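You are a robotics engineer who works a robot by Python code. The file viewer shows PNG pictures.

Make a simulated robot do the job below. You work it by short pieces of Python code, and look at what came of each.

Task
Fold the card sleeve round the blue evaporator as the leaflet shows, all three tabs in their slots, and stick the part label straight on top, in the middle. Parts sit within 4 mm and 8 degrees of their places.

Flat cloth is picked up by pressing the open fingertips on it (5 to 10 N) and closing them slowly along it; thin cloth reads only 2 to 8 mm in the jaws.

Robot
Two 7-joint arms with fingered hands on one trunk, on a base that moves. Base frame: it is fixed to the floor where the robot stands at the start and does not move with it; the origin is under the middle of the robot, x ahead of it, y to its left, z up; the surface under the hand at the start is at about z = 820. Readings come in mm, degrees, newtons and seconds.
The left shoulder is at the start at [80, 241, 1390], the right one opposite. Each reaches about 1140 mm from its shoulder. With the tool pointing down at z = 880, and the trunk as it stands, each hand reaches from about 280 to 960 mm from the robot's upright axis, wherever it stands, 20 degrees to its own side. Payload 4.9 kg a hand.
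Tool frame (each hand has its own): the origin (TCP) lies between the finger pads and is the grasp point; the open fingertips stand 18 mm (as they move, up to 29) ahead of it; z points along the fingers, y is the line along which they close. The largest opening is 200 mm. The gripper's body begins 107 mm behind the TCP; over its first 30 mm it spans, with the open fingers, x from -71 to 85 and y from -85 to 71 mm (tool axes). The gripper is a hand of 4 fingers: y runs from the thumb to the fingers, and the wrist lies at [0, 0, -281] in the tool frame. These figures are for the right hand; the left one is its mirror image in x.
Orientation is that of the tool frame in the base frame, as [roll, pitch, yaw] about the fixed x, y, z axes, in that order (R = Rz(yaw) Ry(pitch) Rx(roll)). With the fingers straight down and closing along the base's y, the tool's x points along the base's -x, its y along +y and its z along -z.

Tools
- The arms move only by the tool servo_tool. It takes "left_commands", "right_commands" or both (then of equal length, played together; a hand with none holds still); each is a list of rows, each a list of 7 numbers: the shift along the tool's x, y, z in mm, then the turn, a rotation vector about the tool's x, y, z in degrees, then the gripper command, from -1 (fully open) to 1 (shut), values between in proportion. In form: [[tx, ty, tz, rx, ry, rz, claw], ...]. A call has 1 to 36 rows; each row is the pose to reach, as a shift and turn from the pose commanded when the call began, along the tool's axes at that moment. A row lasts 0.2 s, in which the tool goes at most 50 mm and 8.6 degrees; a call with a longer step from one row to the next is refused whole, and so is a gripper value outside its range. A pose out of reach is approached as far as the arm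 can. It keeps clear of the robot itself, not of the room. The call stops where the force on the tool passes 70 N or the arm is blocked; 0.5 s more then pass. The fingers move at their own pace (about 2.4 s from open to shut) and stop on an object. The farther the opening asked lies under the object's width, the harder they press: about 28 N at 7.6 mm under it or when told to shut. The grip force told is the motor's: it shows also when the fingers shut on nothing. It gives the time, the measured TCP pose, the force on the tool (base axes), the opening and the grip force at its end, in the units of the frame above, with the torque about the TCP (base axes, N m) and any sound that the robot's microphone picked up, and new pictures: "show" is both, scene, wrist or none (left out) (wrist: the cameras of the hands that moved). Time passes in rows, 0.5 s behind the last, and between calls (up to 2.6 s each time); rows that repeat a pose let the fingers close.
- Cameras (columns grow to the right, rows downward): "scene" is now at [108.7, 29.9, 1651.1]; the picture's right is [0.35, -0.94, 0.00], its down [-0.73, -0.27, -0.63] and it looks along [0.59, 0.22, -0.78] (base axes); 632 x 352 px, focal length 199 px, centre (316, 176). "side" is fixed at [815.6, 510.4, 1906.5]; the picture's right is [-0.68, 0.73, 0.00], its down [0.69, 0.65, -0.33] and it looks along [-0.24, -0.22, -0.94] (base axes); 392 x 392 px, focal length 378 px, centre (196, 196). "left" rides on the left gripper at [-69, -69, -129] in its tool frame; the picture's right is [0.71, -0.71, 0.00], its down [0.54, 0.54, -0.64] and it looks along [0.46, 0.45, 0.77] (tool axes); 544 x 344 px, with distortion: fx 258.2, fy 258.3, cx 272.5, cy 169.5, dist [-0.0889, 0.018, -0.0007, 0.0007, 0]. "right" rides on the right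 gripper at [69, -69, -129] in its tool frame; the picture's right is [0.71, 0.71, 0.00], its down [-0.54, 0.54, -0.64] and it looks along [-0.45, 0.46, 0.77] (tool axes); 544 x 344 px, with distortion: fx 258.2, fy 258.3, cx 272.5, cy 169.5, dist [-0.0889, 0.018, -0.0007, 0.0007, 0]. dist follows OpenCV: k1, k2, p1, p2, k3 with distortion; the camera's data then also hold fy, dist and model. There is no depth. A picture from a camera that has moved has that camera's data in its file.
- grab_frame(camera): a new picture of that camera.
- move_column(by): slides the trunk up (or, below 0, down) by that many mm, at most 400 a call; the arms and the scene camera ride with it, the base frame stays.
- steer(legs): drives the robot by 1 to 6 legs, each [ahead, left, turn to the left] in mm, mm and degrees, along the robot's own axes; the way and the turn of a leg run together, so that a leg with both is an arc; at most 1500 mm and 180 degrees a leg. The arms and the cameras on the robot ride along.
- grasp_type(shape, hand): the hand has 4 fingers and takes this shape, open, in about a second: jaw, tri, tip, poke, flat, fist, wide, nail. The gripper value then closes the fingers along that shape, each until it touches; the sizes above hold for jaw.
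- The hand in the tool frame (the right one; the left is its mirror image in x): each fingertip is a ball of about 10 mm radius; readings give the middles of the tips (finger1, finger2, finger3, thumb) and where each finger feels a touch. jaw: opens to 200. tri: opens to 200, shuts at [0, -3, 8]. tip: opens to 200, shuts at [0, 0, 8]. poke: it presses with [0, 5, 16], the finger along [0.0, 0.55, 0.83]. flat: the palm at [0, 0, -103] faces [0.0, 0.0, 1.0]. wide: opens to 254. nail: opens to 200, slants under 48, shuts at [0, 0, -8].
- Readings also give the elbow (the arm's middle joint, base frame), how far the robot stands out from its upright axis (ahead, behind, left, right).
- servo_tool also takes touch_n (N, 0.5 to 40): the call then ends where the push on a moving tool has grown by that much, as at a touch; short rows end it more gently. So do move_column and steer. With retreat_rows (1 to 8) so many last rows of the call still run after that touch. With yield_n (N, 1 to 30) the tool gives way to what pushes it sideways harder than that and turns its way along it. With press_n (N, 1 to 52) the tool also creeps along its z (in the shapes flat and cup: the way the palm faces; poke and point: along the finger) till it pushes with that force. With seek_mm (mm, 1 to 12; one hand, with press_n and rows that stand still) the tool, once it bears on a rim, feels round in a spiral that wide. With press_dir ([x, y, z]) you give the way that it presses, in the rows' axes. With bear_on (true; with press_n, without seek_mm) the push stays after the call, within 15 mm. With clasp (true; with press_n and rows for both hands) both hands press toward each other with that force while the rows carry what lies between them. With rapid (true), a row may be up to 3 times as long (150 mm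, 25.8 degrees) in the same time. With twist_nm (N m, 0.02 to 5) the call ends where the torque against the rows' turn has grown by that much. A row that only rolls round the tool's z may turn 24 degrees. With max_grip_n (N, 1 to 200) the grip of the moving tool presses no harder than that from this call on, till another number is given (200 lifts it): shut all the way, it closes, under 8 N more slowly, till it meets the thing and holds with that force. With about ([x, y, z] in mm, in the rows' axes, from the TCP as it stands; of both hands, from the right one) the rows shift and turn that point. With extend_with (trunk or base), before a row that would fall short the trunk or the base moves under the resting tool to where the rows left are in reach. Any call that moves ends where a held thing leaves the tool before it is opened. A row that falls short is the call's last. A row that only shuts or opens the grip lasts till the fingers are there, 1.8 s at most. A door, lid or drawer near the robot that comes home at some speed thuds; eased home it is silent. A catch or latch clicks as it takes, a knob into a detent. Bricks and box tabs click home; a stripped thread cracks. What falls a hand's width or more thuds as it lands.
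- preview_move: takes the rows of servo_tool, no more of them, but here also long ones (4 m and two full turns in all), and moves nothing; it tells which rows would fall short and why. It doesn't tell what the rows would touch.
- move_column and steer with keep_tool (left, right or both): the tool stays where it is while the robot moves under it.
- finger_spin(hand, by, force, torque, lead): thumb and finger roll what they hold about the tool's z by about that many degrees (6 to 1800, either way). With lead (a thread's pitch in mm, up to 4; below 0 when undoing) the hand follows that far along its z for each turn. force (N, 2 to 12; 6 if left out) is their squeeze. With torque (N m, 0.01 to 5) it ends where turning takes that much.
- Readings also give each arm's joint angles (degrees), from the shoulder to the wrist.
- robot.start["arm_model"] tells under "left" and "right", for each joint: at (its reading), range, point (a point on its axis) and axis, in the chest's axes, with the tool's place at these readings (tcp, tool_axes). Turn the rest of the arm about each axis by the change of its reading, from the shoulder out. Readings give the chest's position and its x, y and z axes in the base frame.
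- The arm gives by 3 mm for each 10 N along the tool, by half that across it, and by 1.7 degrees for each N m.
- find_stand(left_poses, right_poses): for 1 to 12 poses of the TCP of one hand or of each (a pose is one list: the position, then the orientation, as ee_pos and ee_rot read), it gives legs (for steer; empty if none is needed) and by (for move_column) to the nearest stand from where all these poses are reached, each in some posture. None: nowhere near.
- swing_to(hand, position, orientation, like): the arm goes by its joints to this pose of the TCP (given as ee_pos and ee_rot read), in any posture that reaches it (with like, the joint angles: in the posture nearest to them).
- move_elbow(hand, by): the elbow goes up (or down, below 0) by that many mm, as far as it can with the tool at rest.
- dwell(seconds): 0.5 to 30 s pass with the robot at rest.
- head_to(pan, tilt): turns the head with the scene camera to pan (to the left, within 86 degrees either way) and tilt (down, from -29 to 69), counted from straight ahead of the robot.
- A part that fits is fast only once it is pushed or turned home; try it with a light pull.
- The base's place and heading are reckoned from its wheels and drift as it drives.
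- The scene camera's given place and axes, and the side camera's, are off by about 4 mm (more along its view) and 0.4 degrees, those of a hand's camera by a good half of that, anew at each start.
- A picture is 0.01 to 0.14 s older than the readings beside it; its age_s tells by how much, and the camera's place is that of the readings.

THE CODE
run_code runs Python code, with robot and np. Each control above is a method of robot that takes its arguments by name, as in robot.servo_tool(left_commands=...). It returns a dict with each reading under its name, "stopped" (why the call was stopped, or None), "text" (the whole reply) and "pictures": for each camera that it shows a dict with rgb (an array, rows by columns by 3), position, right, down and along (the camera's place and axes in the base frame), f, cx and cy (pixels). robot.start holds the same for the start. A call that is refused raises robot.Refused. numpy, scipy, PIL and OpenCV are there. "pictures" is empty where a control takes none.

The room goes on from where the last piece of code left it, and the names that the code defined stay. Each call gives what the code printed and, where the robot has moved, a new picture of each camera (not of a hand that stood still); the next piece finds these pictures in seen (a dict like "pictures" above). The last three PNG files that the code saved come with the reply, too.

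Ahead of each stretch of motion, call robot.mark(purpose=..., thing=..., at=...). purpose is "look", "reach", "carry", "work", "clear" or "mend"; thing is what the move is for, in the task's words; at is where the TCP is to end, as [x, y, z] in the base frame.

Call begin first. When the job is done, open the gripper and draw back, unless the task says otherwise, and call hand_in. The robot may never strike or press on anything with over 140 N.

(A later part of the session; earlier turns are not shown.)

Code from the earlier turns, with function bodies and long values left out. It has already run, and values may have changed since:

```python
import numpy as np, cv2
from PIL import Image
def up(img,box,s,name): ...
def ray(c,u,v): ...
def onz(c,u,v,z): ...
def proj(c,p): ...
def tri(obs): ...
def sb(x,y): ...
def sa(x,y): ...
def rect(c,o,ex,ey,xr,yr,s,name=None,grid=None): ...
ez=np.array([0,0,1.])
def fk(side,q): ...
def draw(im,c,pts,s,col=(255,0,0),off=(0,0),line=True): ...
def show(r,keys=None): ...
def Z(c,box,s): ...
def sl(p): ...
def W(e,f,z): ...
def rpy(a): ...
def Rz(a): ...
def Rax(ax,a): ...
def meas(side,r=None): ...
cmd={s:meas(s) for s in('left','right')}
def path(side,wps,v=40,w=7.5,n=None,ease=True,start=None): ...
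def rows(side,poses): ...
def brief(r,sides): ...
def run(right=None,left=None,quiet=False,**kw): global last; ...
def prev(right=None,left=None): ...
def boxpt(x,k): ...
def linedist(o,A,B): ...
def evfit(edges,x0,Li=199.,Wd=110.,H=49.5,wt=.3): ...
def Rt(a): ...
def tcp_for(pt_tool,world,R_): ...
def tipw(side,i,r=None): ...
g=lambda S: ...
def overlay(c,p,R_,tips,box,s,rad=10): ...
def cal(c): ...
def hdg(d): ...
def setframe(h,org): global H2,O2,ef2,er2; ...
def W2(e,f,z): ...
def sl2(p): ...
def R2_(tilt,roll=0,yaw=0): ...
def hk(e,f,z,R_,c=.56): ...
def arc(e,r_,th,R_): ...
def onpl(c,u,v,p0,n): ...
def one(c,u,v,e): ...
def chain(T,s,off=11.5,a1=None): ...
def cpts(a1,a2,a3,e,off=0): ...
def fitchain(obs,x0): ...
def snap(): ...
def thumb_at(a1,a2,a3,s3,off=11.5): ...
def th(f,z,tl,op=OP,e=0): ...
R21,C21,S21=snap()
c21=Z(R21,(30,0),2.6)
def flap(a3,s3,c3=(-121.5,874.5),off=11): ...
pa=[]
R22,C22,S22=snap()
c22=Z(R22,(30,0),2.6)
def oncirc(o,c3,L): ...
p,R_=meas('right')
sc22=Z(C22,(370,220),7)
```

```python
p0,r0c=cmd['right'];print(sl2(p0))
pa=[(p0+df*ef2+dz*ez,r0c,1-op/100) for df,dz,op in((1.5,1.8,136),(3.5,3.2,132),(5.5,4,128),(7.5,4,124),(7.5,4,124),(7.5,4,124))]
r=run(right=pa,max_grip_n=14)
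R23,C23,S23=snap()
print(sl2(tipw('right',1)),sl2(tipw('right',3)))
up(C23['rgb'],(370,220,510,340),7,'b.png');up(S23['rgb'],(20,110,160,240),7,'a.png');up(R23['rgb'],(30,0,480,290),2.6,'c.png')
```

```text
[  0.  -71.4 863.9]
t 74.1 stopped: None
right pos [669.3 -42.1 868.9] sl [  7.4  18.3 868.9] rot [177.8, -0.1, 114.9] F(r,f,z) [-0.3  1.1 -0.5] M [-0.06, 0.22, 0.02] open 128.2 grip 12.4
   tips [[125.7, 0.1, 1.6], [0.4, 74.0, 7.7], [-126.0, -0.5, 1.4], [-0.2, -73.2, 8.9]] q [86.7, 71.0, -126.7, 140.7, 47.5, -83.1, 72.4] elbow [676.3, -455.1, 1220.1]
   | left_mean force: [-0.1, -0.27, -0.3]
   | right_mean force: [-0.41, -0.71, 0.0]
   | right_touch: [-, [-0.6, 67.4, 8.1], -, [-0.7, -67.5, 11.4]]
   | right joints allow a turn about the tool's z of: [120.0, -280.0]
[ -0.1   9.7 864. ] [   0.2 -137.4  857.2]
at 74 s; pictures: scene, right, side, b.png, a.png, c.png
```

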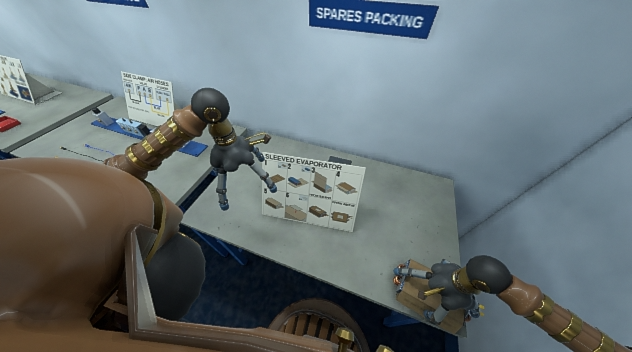

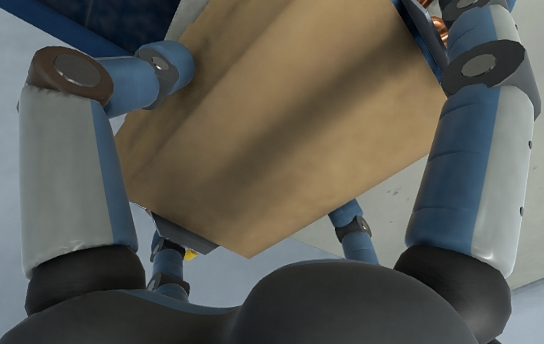

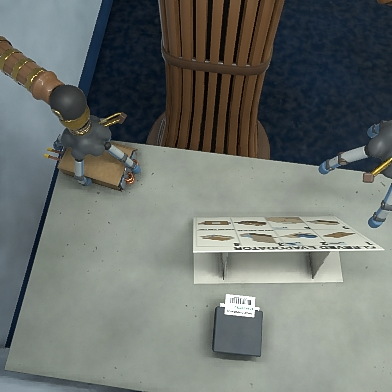

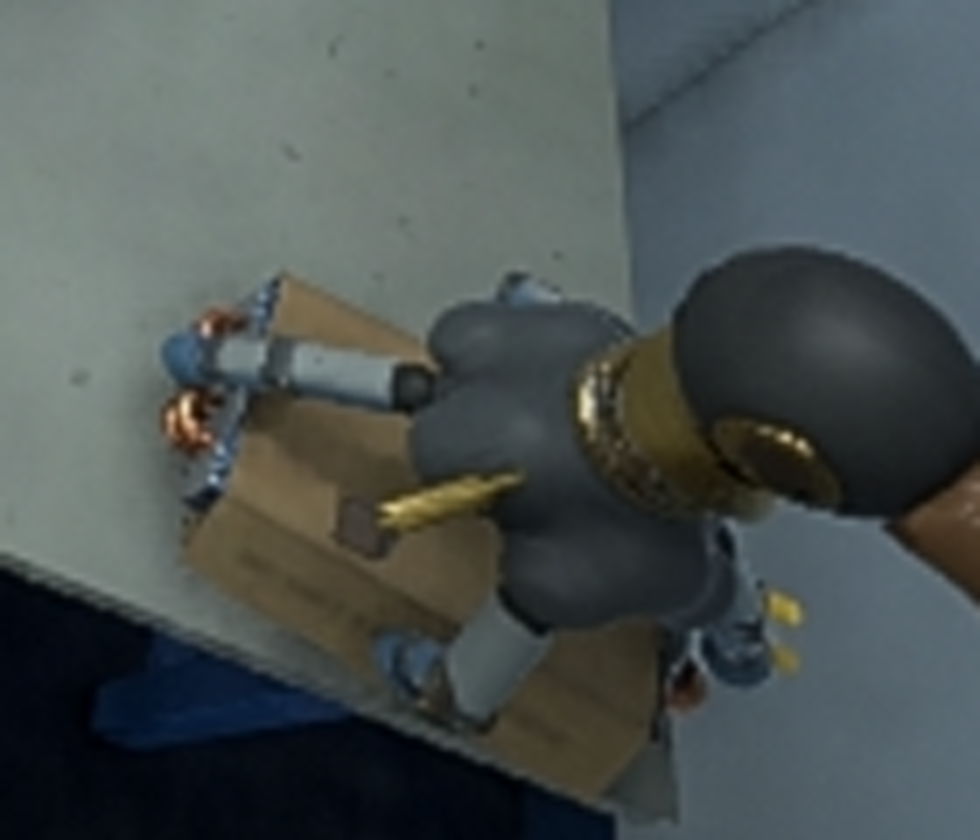

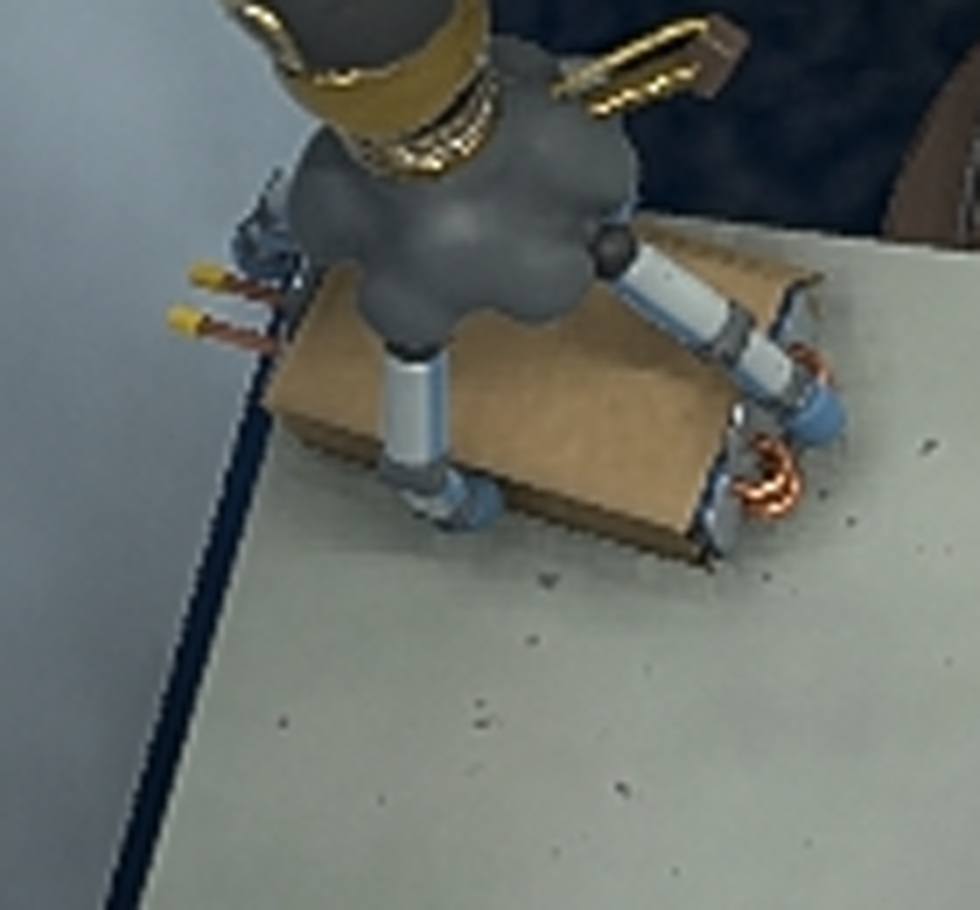

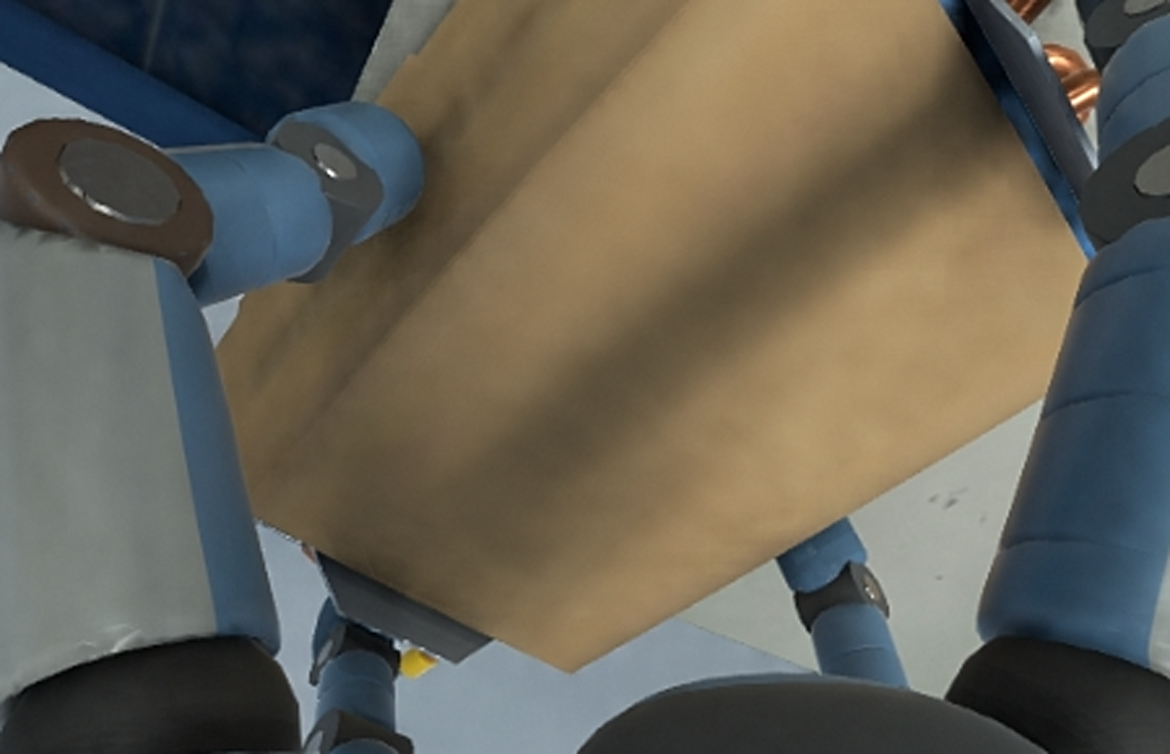

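```python
c23=Z(R23,(30,0),2.6)
print('back',sl2(onz(*c23(569,674),877)),sl2(onz(*c23(1042,398),877)),'crease3',[sl2(onz(*c23(688,0),z)) for z in(876,880,884)],[sl2(onz(*c23(262,490),z)) for z in(876,880,884)])
print('left edge',[sl2(onz(*c23(*uv),z)) for uv in((940,0),(1088,262)) for z in(876,880,884)],'right edge',one(*c23(569,674),96),one(*c23(257,518),96))
c22_=[sl2(onz(*c22(*uv),876)) for uv in((940,0),(1090,262))];print(c22_,one(*c22(573,681),96),one(*c22(251,523),96))
up(R23['rgb'],(130,0,250,130),8,'a.png')
im=cv2.resize(C23['rgb'][270:335,385:475],None,fx=12,fy=12,interpolation=cv2.INTER_CUBIC);Image.fromarray(np.clip(255*(im/160.)**.8,0,255).astype(np.uint8)).save('b.png')
up(S23['rgb'],(110,135,150,200),14,'c.png')
```

```text
back [ 96.3   2.4 877. ] [-73.2   3.8 877. ] crease3 [array([ -67. , -116.2,  876. ]), array([ -67.1, -116.8,  880. ]), array([ -67.1, -117.5,  884. ])] [array([  82.7, -115.8,  876. ]), array([  77.7, -116.4,  880. ]), array([  72.7, -117.1,  884. ])]
left edge [array([-96.1, -88. , 876. ]), array([-95.2, -89.5, 880. ]), array([-94.3, -91.1, 884. ]), array([-95.5, -23.4, 876. ]), array([-94.7, -27.1, 880. ]), array([-93.8, -30.8, 884. ])] right edge [ 96.    2.1 877.2] [  96.  -111.8  874.6]
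[array([-94.6, -96.6, 876. ]), array([-94.6, -33.4, 876. ])] [ 96.   -3.2 876.6] [  96.  -119.6  874.9]
at 74 s; pictures: a.png, b.png, c.png
```

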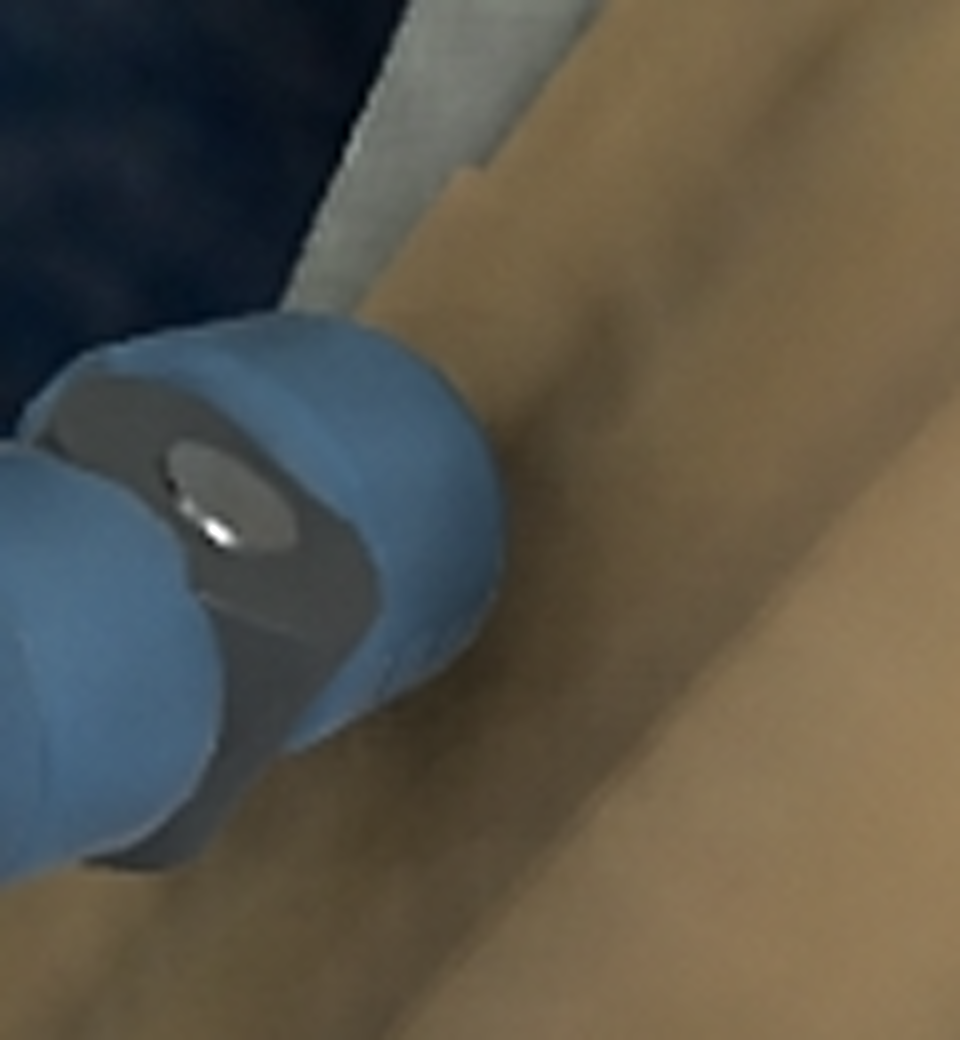

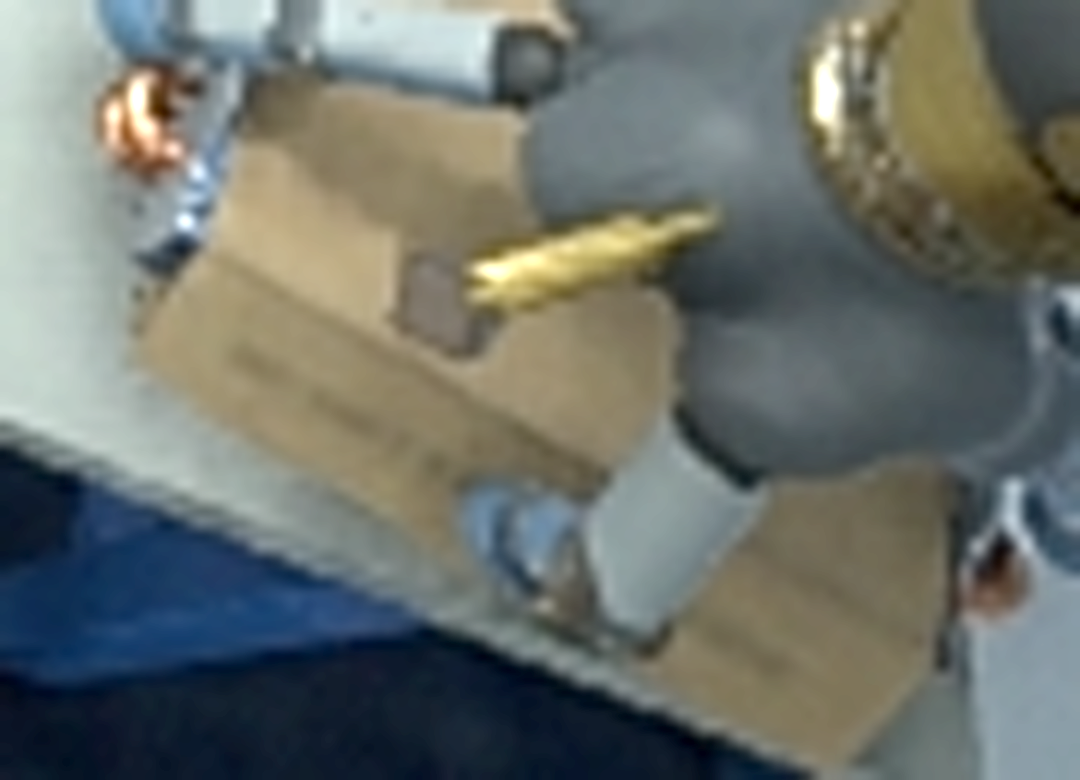

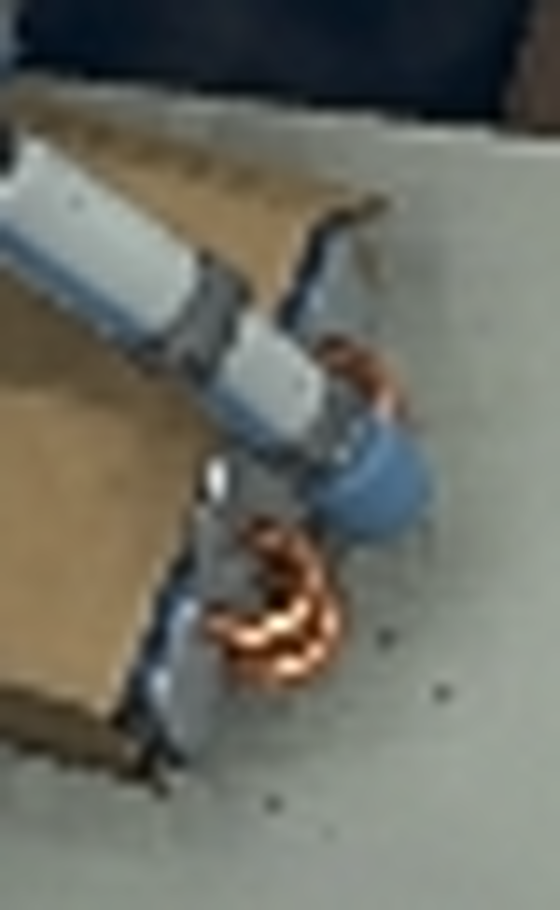

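```python
print(oncirc((R23,130+455/8,172/8),(-116.5,876),56))
p0,r0c=cmd['right'];piv=p0+r0c.apply([0,74,7.7])
def about(piv,R_,p0,r0c): return piv+R_.apply(p0-piv),R_*r0c
pa=[about(piv,Rax(er2,a),p0,r0c)+(1-128/100,) for a in(.8,2,3.2,4.4,5.4,6.2,6.2,6.2)]
r=run(right=pa,max_grip_n=14)
def look():
    global Rn_,Cn_,Sn_
    Rn_,Cn_,Sn_=snap()
    print('f2',sl2(tipw('right',1)),'thumb',sl2(tipw('right',3)))
    im=cv2.resize(Cn_['rgb'][255:335,380:490],None,fx=9,fy=9,interpolation=cv2.INTER_CUBIC);Image.fromarray(np.clip(255*(im/170.)**.85,0,255).astype(np.uint8)).save('b.png')
    up(Sn_['rgb'],(30,120,160,220),8,'a.png');up(Rn_['rgb'],(30,0,480,290),2.6,'c.png')
look()
```

```text
(array([ -14.4, -145.9,  828.3]), np.float64(58.33880522575969))
t 76.6 stopped: None
right pos [667.4 -42.  863.5] sl [  6.   17.  863.5] rot [171.9, -0.3, 115.1] F(r,f,z) [-0.9 -2.4  5.3] M [-0.23, 0.54, -0.02] open 129.2 grip 8.2
   tips [[127.1, 0.8, 1.0], [0.4, 74.0, 7.7], [-125.1, 0.5, 0.9], [0.4, -75.5, 7.4]] q [89.5, 70.6, -131.2, 143.0, 37.8, -81.1, 73.8] elbow [654.1, -469.3, 1213.8]
   | left_mean force: [-0.13, -0.15, 0.09]
   | right_mean force: [-1.89, -0.82, 6.14]
   | right_touch: [-, [0.8, 66.9, 7.2], -, [0.4, -69.1, 11.6]]
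   | right joints allow a turn about the tool's z of: [110.0, -280.0]
f2 [ -1.2   8.1 866.3] thumb [  -1.1 -139.9  845.5]
at 77 s; pictures: scene, right, side, b.png, a.png, c.png
```

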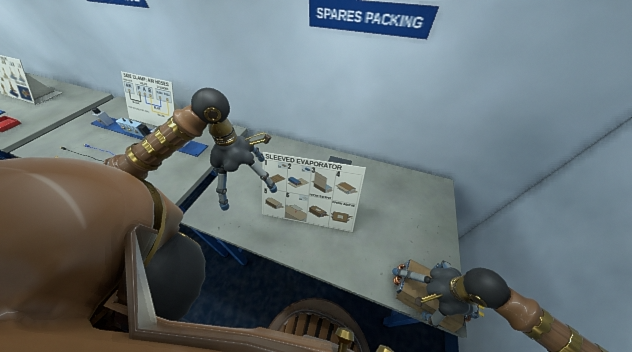

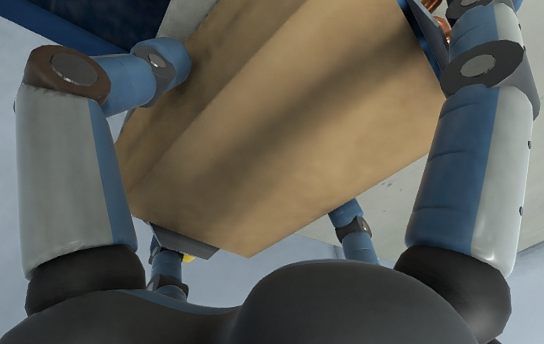

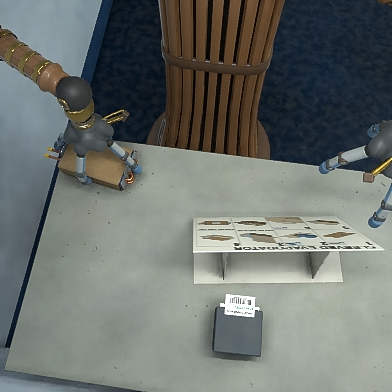

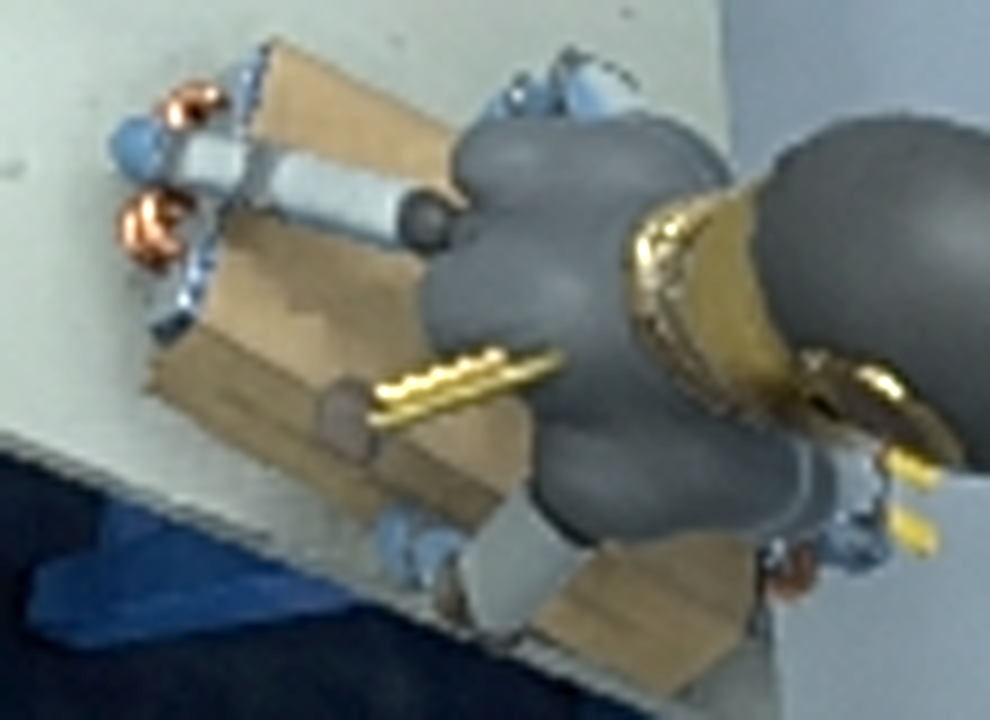

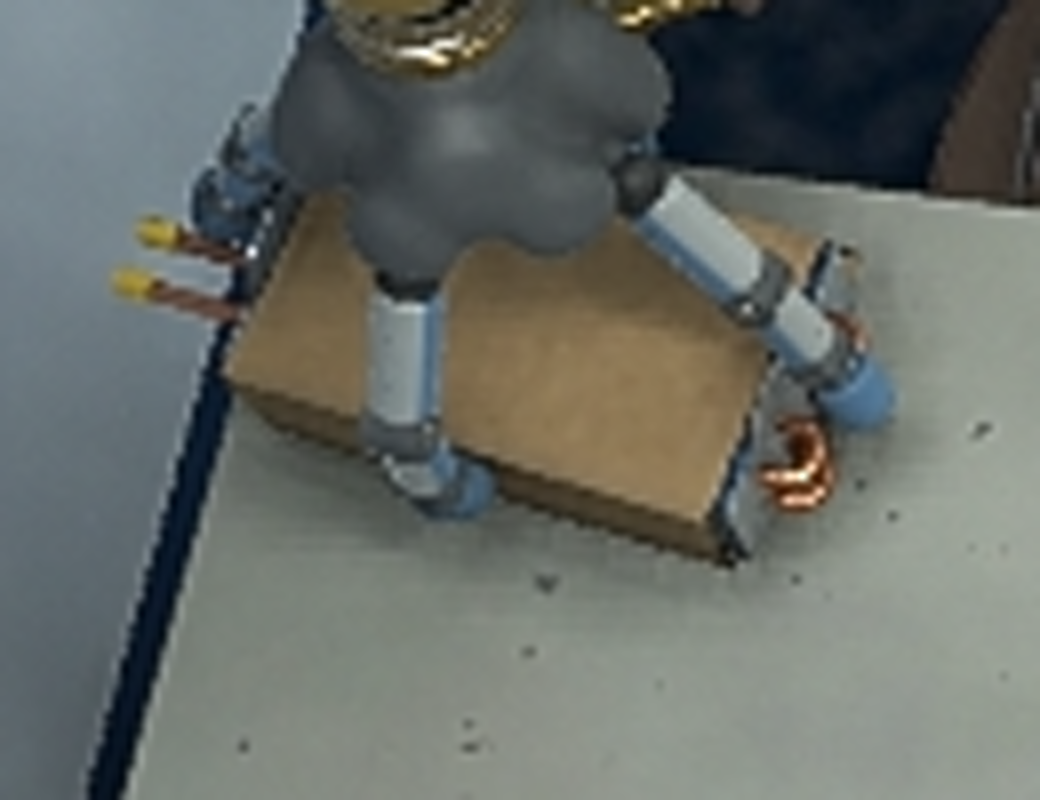

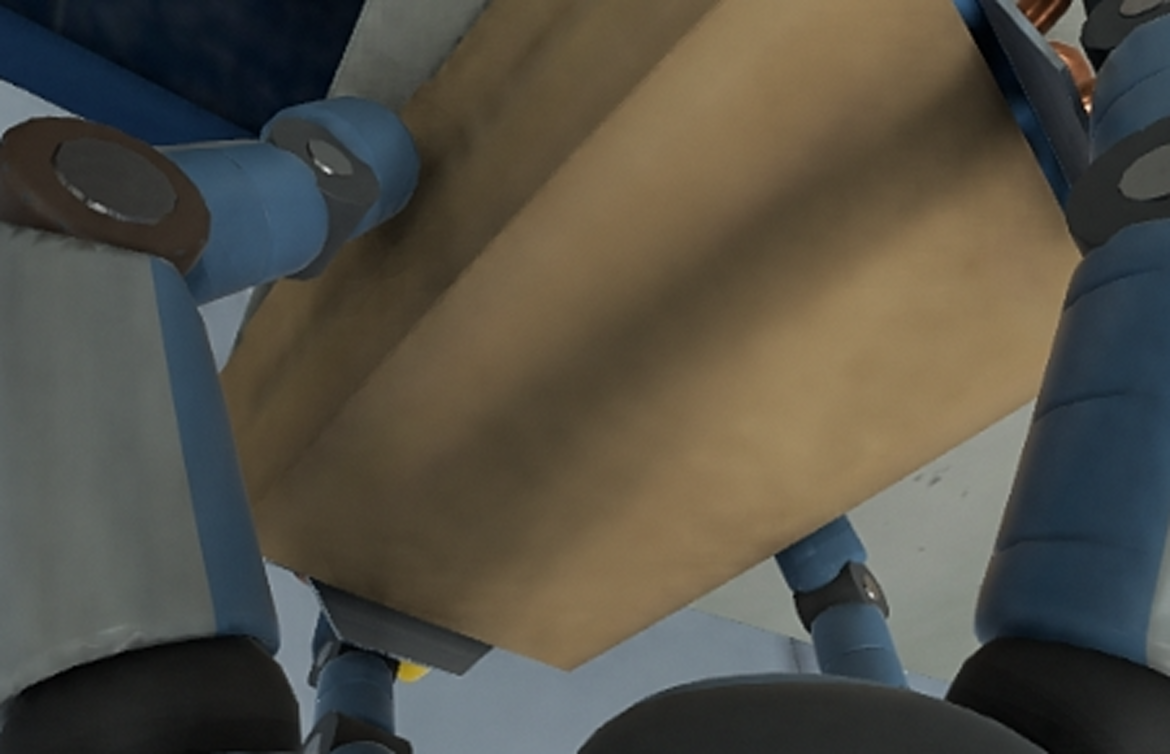

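```python
R24,C24,S24=Rn_,Cn_,Sn_
c24=Z(R24,(30,0),2.6)
print('back',sl2(onz(*c24(568,671),877)),sl2(onz(*c24(1035,398),877)),'crease3',sl2(onz(*c24(726,0),876)),sl2(onz(*c24(265,500),876)),one(*c24(263,556),96))
im=cv2.resize(R24['rgb'][0:160,100:240],None,fx=7,fy=7,interpolation=cv2.INTER_CUBIC);Image.fromarray(np.clip(255*(im/170.)**.85,0,255).astype(np.uint8)).save('a.png')
for uv,L in(((490,0),53),((440,66),53),((420,88),56),((273,283),53),((240,335),56)): print(oncirc(c24(*uv),(-117,876),L))
print('table edge',sl2(onz(*c24(363,0),820)),sl2(onz(*c24(328,97),820)))
```

```text
back [ 94.6  -1.  877. ] [-72.6   0.9 877. ] crease3 [ -71.1 -117.4  876. ] [  70.8 -118.3  876. ] [  96.  -108.3  873.8]
(array([ -38.6, -137.4,  827.1]), np.float64(67.37175733279508))
(array([ -21.5, -137.4,  827.1]), np.float64(67.40355376475101))
(array([ -13.8, -137.7,  824. ]), np.float64(68.33103855439633))
(array([  50.1, -139.4,  828. ]), np.float64(65.01658075403894))
(array([  74.4, -138.7,  824.4]), np.float64(67.2401831895221))
table edge [ -19.4 -156.2  820. ] [   2.9 -151.7  820. ]
at 77 s; pictures: a.png
```

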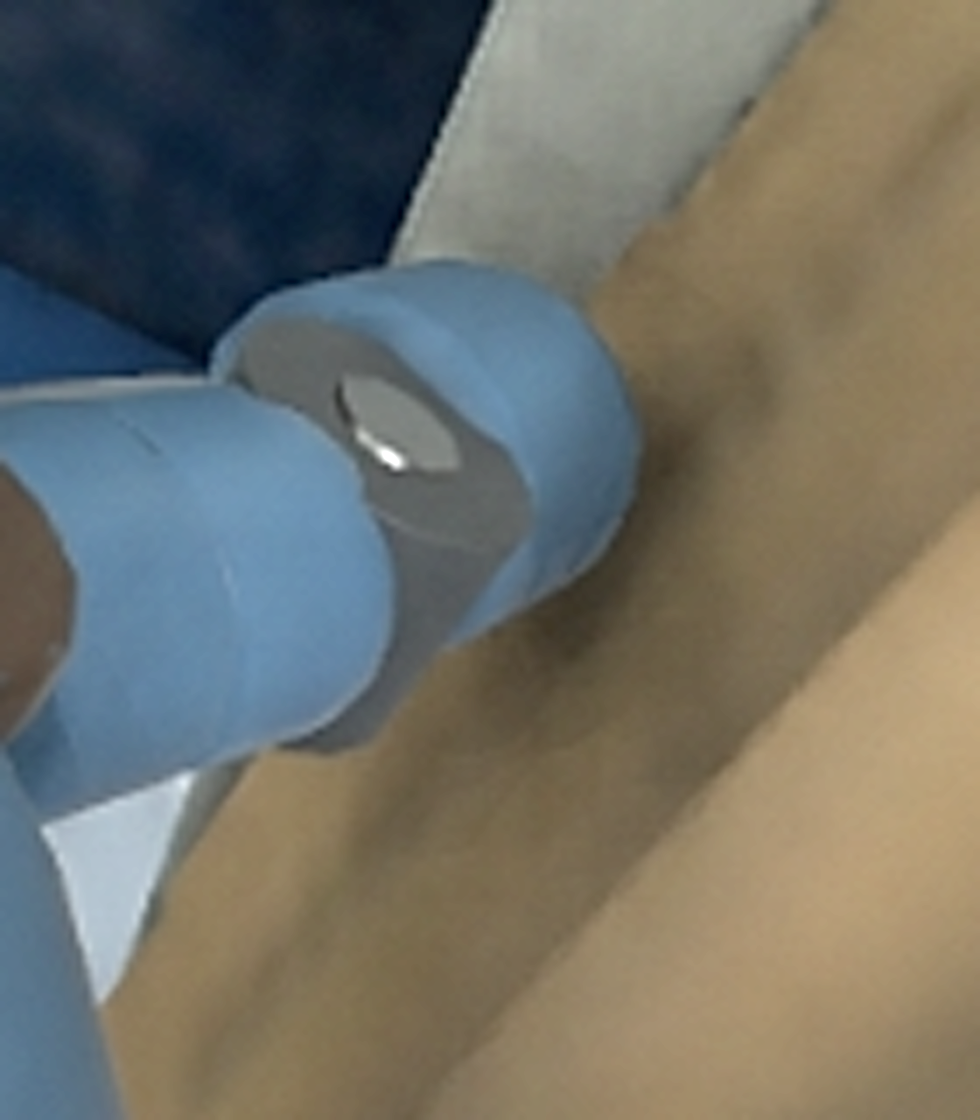

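```python
p0,r0c=cmd['right'];piv=p0+r0c.apply([0,74,7.7])
pa=[about(piv,Rax(er2,a),p0,r0c)+(1-op/100,) for a,op in((-1.2,128),(-2.4,128),(-3.4,124.5),(-4.1,124.5),(-4.5,121),(-4.5,121),(-4.5,121))]
r=run(right=pa,max_grip_n=14)
look();R25=Rn_
im=cv2.resize(R25['rgb'][0:160,100:240],None,fx=7,fy=7,interpolation=cv2.INTER_CUBIC);Image.fromarray(np.clip(255*(im/170.)**.85,0,255).astype(np.uint8)).save('a.png')
```

```text
t 79.2 stopped: None
right pos [669.9 -43.6 865.1] sl [  8.9  17.7 865.1] rot [175.2, -0.3, 115.1] F(r,f,z) [ 0.9 -0.2  0.8] M [0.03, -0.05, 0.0] open 120.7 grip 1.0
   tips [[142.2, -0.1, -10.8], [0.1, 70.7, 9.1], [-140.5, 0.3, -10.4], [0.0, -69.3, 8.2]] q [87.9, 70.8, -128.5, 141.7, 43.4, -82.1, 72.8] elbow [669.6, -462.2, 1219.4]
   | left_mean force: [-0.2, -0.29, -0.03]
   | right_mean force: [0.49, 0.09, 1.0]
   | right_touch: [-, [-0.6, 63.0, 7.8], -, [-0.5, -60.8, 10.3]]
   | right joints allow a turn about the tool's z of: [120.0, -280.0]
f2 [  1.5   6.6 861.9] thumb [   1.8 -133.   851.1]
at 79 s; pictures: scene, right, side, b.png, c.png, a.png
```

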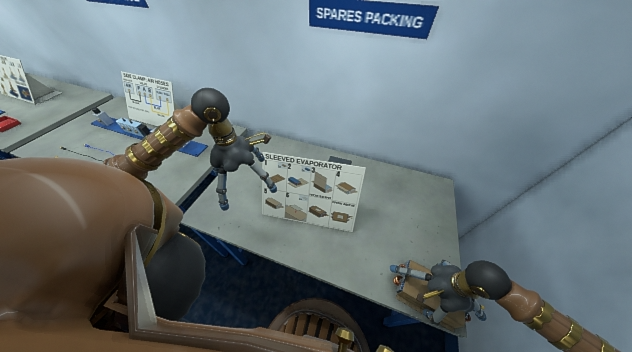

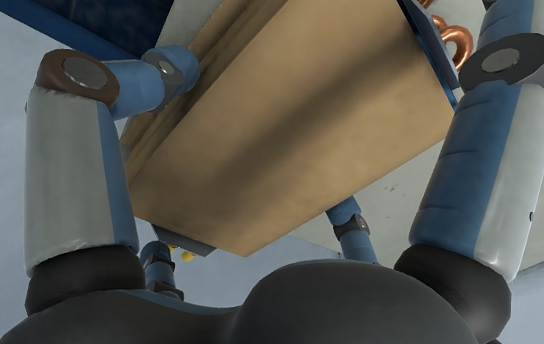

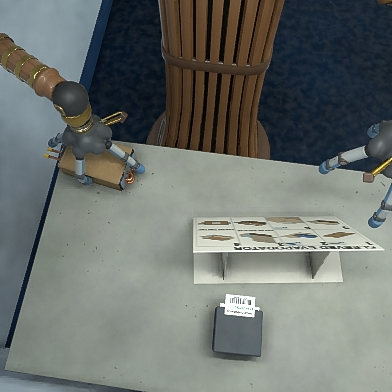

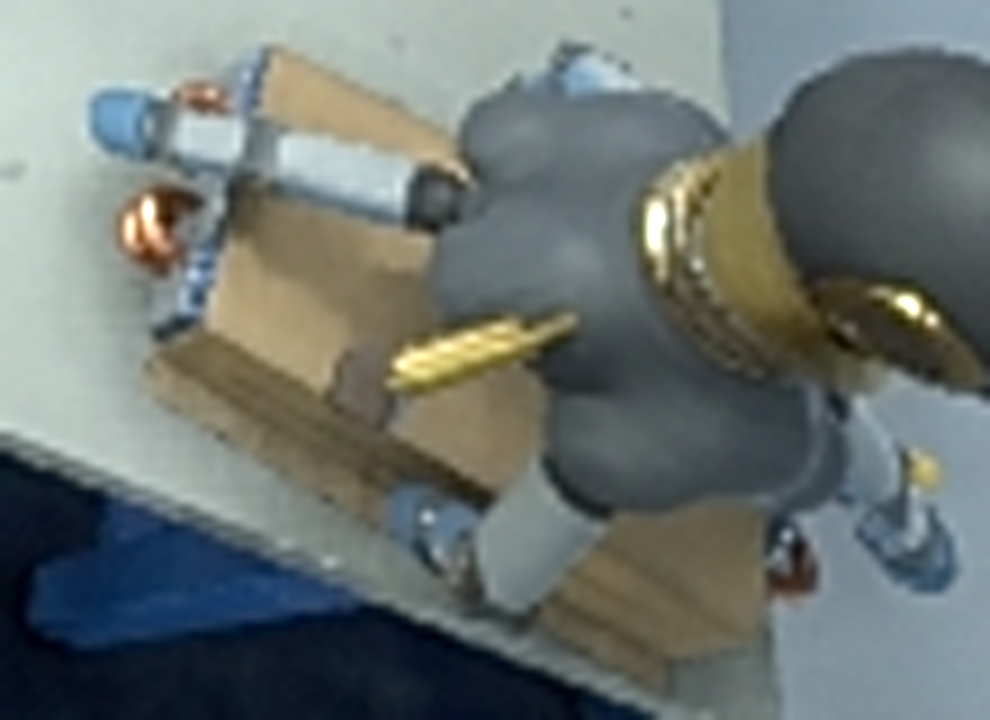

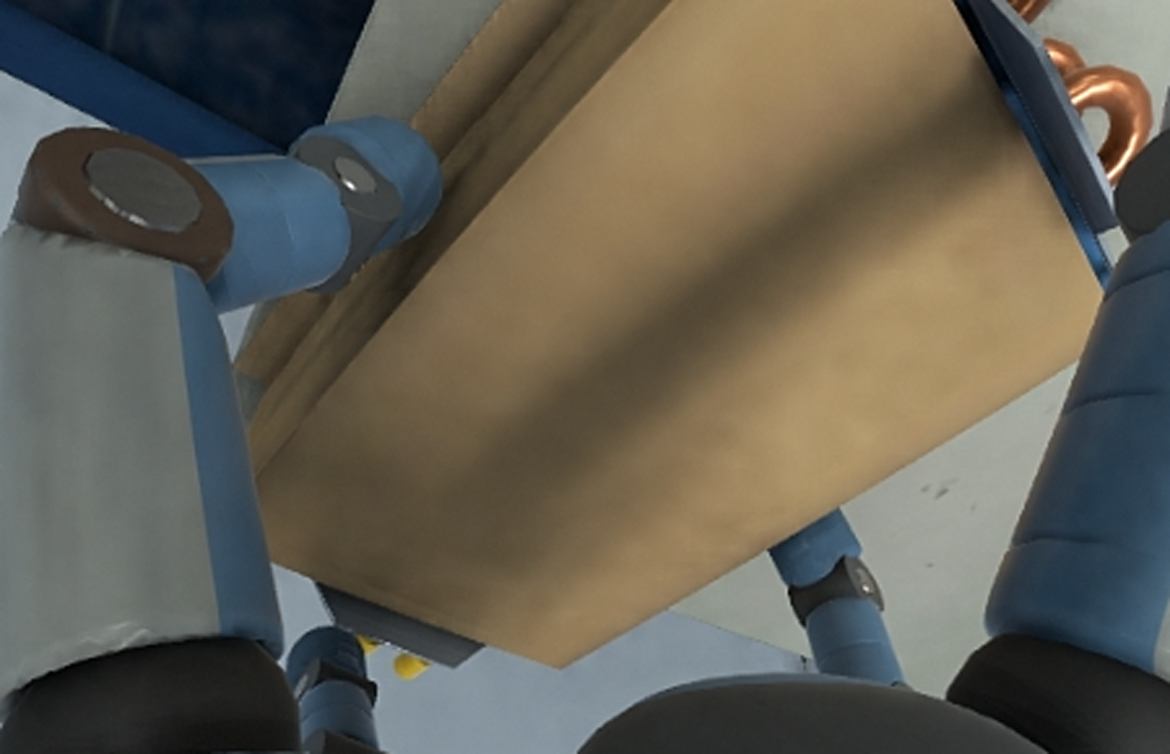

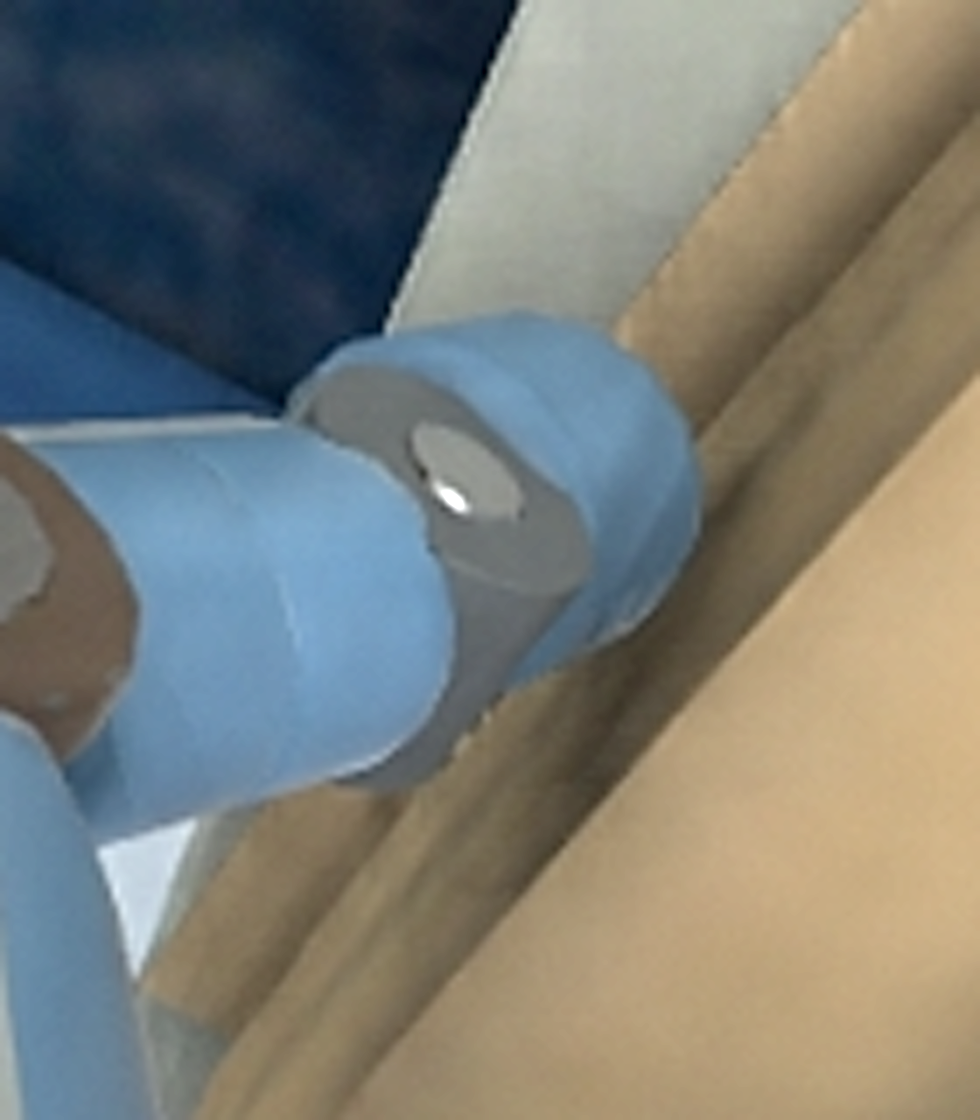

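```python
c25=Z(R25,(30,0),2.6);z25=Z(R25,(100,0),7)
print('back',sl2(onz(*c25(562,667),877)),sl2(onz(*c25(1078,360),877)))
print('right edge',one(*c25(562,667),95.3),one(*c25(271,565),95.3))
for z in(878,881,884): print('crease3',z,sl2(onz(*c25(672,0),z)),sl2(onz(*c25(257,473),z)))
print('lip edge',[sl2(onz(*z25(*uv),823)) for uv in((862,0),(620,315),(138,985))],'lip right',sl2(onz(*z25(235,1035),823)))
for uv in((978,112),(815,300),(795,325),(700,435),(385,825),(290,945),(240,1030)):
    print(uv,[sl2(onz(*z25(*uv),z)) for z in(823,827,831)])
im=rect(R25,W2(0,0,824),er2,ef2,(-70,110),(-145,-100),6.5,grid=10);Image.fromarray(np.clip(255*(im/170.)**.85,0,255).astype(np.uint8)).save('a.png')
```

```text
back [ 95.3  -2.3 877. ] [-83.1  -1.4 877. ]
right edge [ 95.3  -2.3 877. ] [  95.3 -103.9  883.2]
crease3 878 [ -63.6 -120.   878. ] [  70.6 -120.4  878. ]
crease3 881 [ -63.7 -120.5  881. ] [  66.9 -121.   881. ]
crease3 884 [ -63.8 -121.1  884. ] [  63.3 -121.5  884. ]
lip edge [array([ -36.2, -135.8,  823. ]), array([  -2.2, -135.9,  823. ]), array([  97. , -135.9,  823. ])] lip right [  96.4 -124.3  823. ]
(978, 112) [array([ -36.3, -123.6,  823. ]), array([ -37. , -124.1,  827. ]), array([ -37.7, -124.5,  831. ])]
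(815, 300) [array([ -14.9, -124.1,  823. ]), array([ -16.1, -124.5,  827. ]), array([ -17.4, -124.9,  831. ])]
(795, 325) [array([ -12., -124.,  823.]), array([ -13.3, -124.5,  827. ]), array([ -14.6, -124.9,  831. ])]
(700, 435) [array([   1.9, -124.4,  823. ]), array([   0.2, -124.8,  827. ]), array([  -1.4, -125.2,  831. ])]
(385, 825) [array([  58.9, -125.1,  823. ]), array([  55.9, -125.5,  827. ]), array([  52.9, -125.9,  831. ])]
(290, 945) [array([  80.1, -125.4,  823. ]), array([  76.6, -125.8,  827. ]), array([  73.1, -126.2,  831. ])]
(240, 1030) [array([  95.3, -124.2,  823. ]), array([  91.4, -124.6,  827. ]), array([  87.6, -125.1,  831. ])]
at 79 s; pictures: a.png
```

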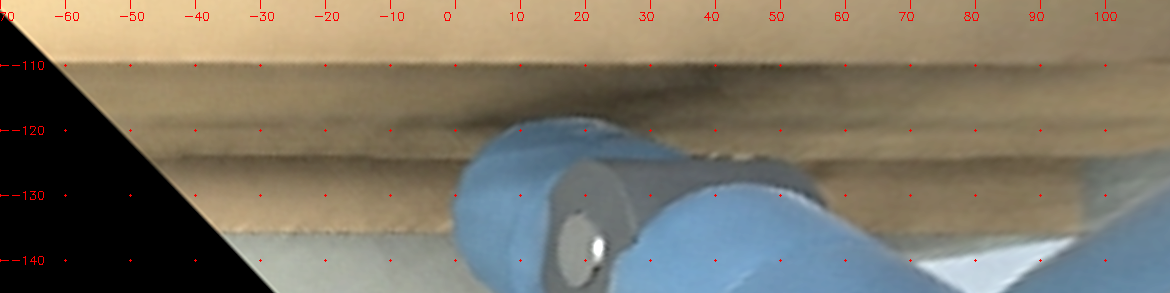

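```python
p0,r0c=cmd['right'];piv=p0+r0c.apply([0,70,8])
pa=[about(piv,Rax(er2,a),p0,r0c)+(1-op/100,) for a,op in((.8,121),(1.6,121),(2.1,117.5),(2.6,117.5),(3.2,117.5),(3.8,117.5),(4.3,117.5),(4.3,117.5),(4.3,117.5))]
r=run(right=pa,max_grip_n=14)
look();R26=Rn_
im=rect(R26,W2(0,0,824),er2,ef2,(-70,110),(-145,-100),6.5,grid=10);Image.fromarray(np.clip(255*(im/170.)**.85,0,255).astype(np.uint8)).save('a.png')
```

```text
t 81.5 stopped: None
right pos [669.9 -40.9 860.3] sl [  6.9  19.6 860.3] rot [171.3, -0.3, 115.2] F(r,f,z) [-0.6  0.3  3.7] M [0.0, 0.02, 0.03] open 118.2 grip 2.8
   tips [[136.2, 0.4, -5.0], [0.0, 69.4, 8.3], [-131.5, 0.3, -1.9], [-0.7, -67.8, 7.9]] q [89.5, 70.5, -132.1, 142.6, 36.4, -80.3, 74.2] elbow [659.7, -469.0, 1218.3]
   | left_mean force: [0.3, -0.03, -0.32]
   | right_mean force: [0.03, 0.39, 2.58]
   | right_touch: [-, [-0.1, 62.0, 7.2], -, [-0.5, -58.9, 8.4]]
   | right joints allow a turn about the tool's z of: [110.0, -280.0]
   | heard: click, click, click
f2 [ -0.9   6.3 862.6] thumb [   0.2 -129.3  842.2]
at 82 s; pictures: scene, right, side, b.png, c.png, a.png
```

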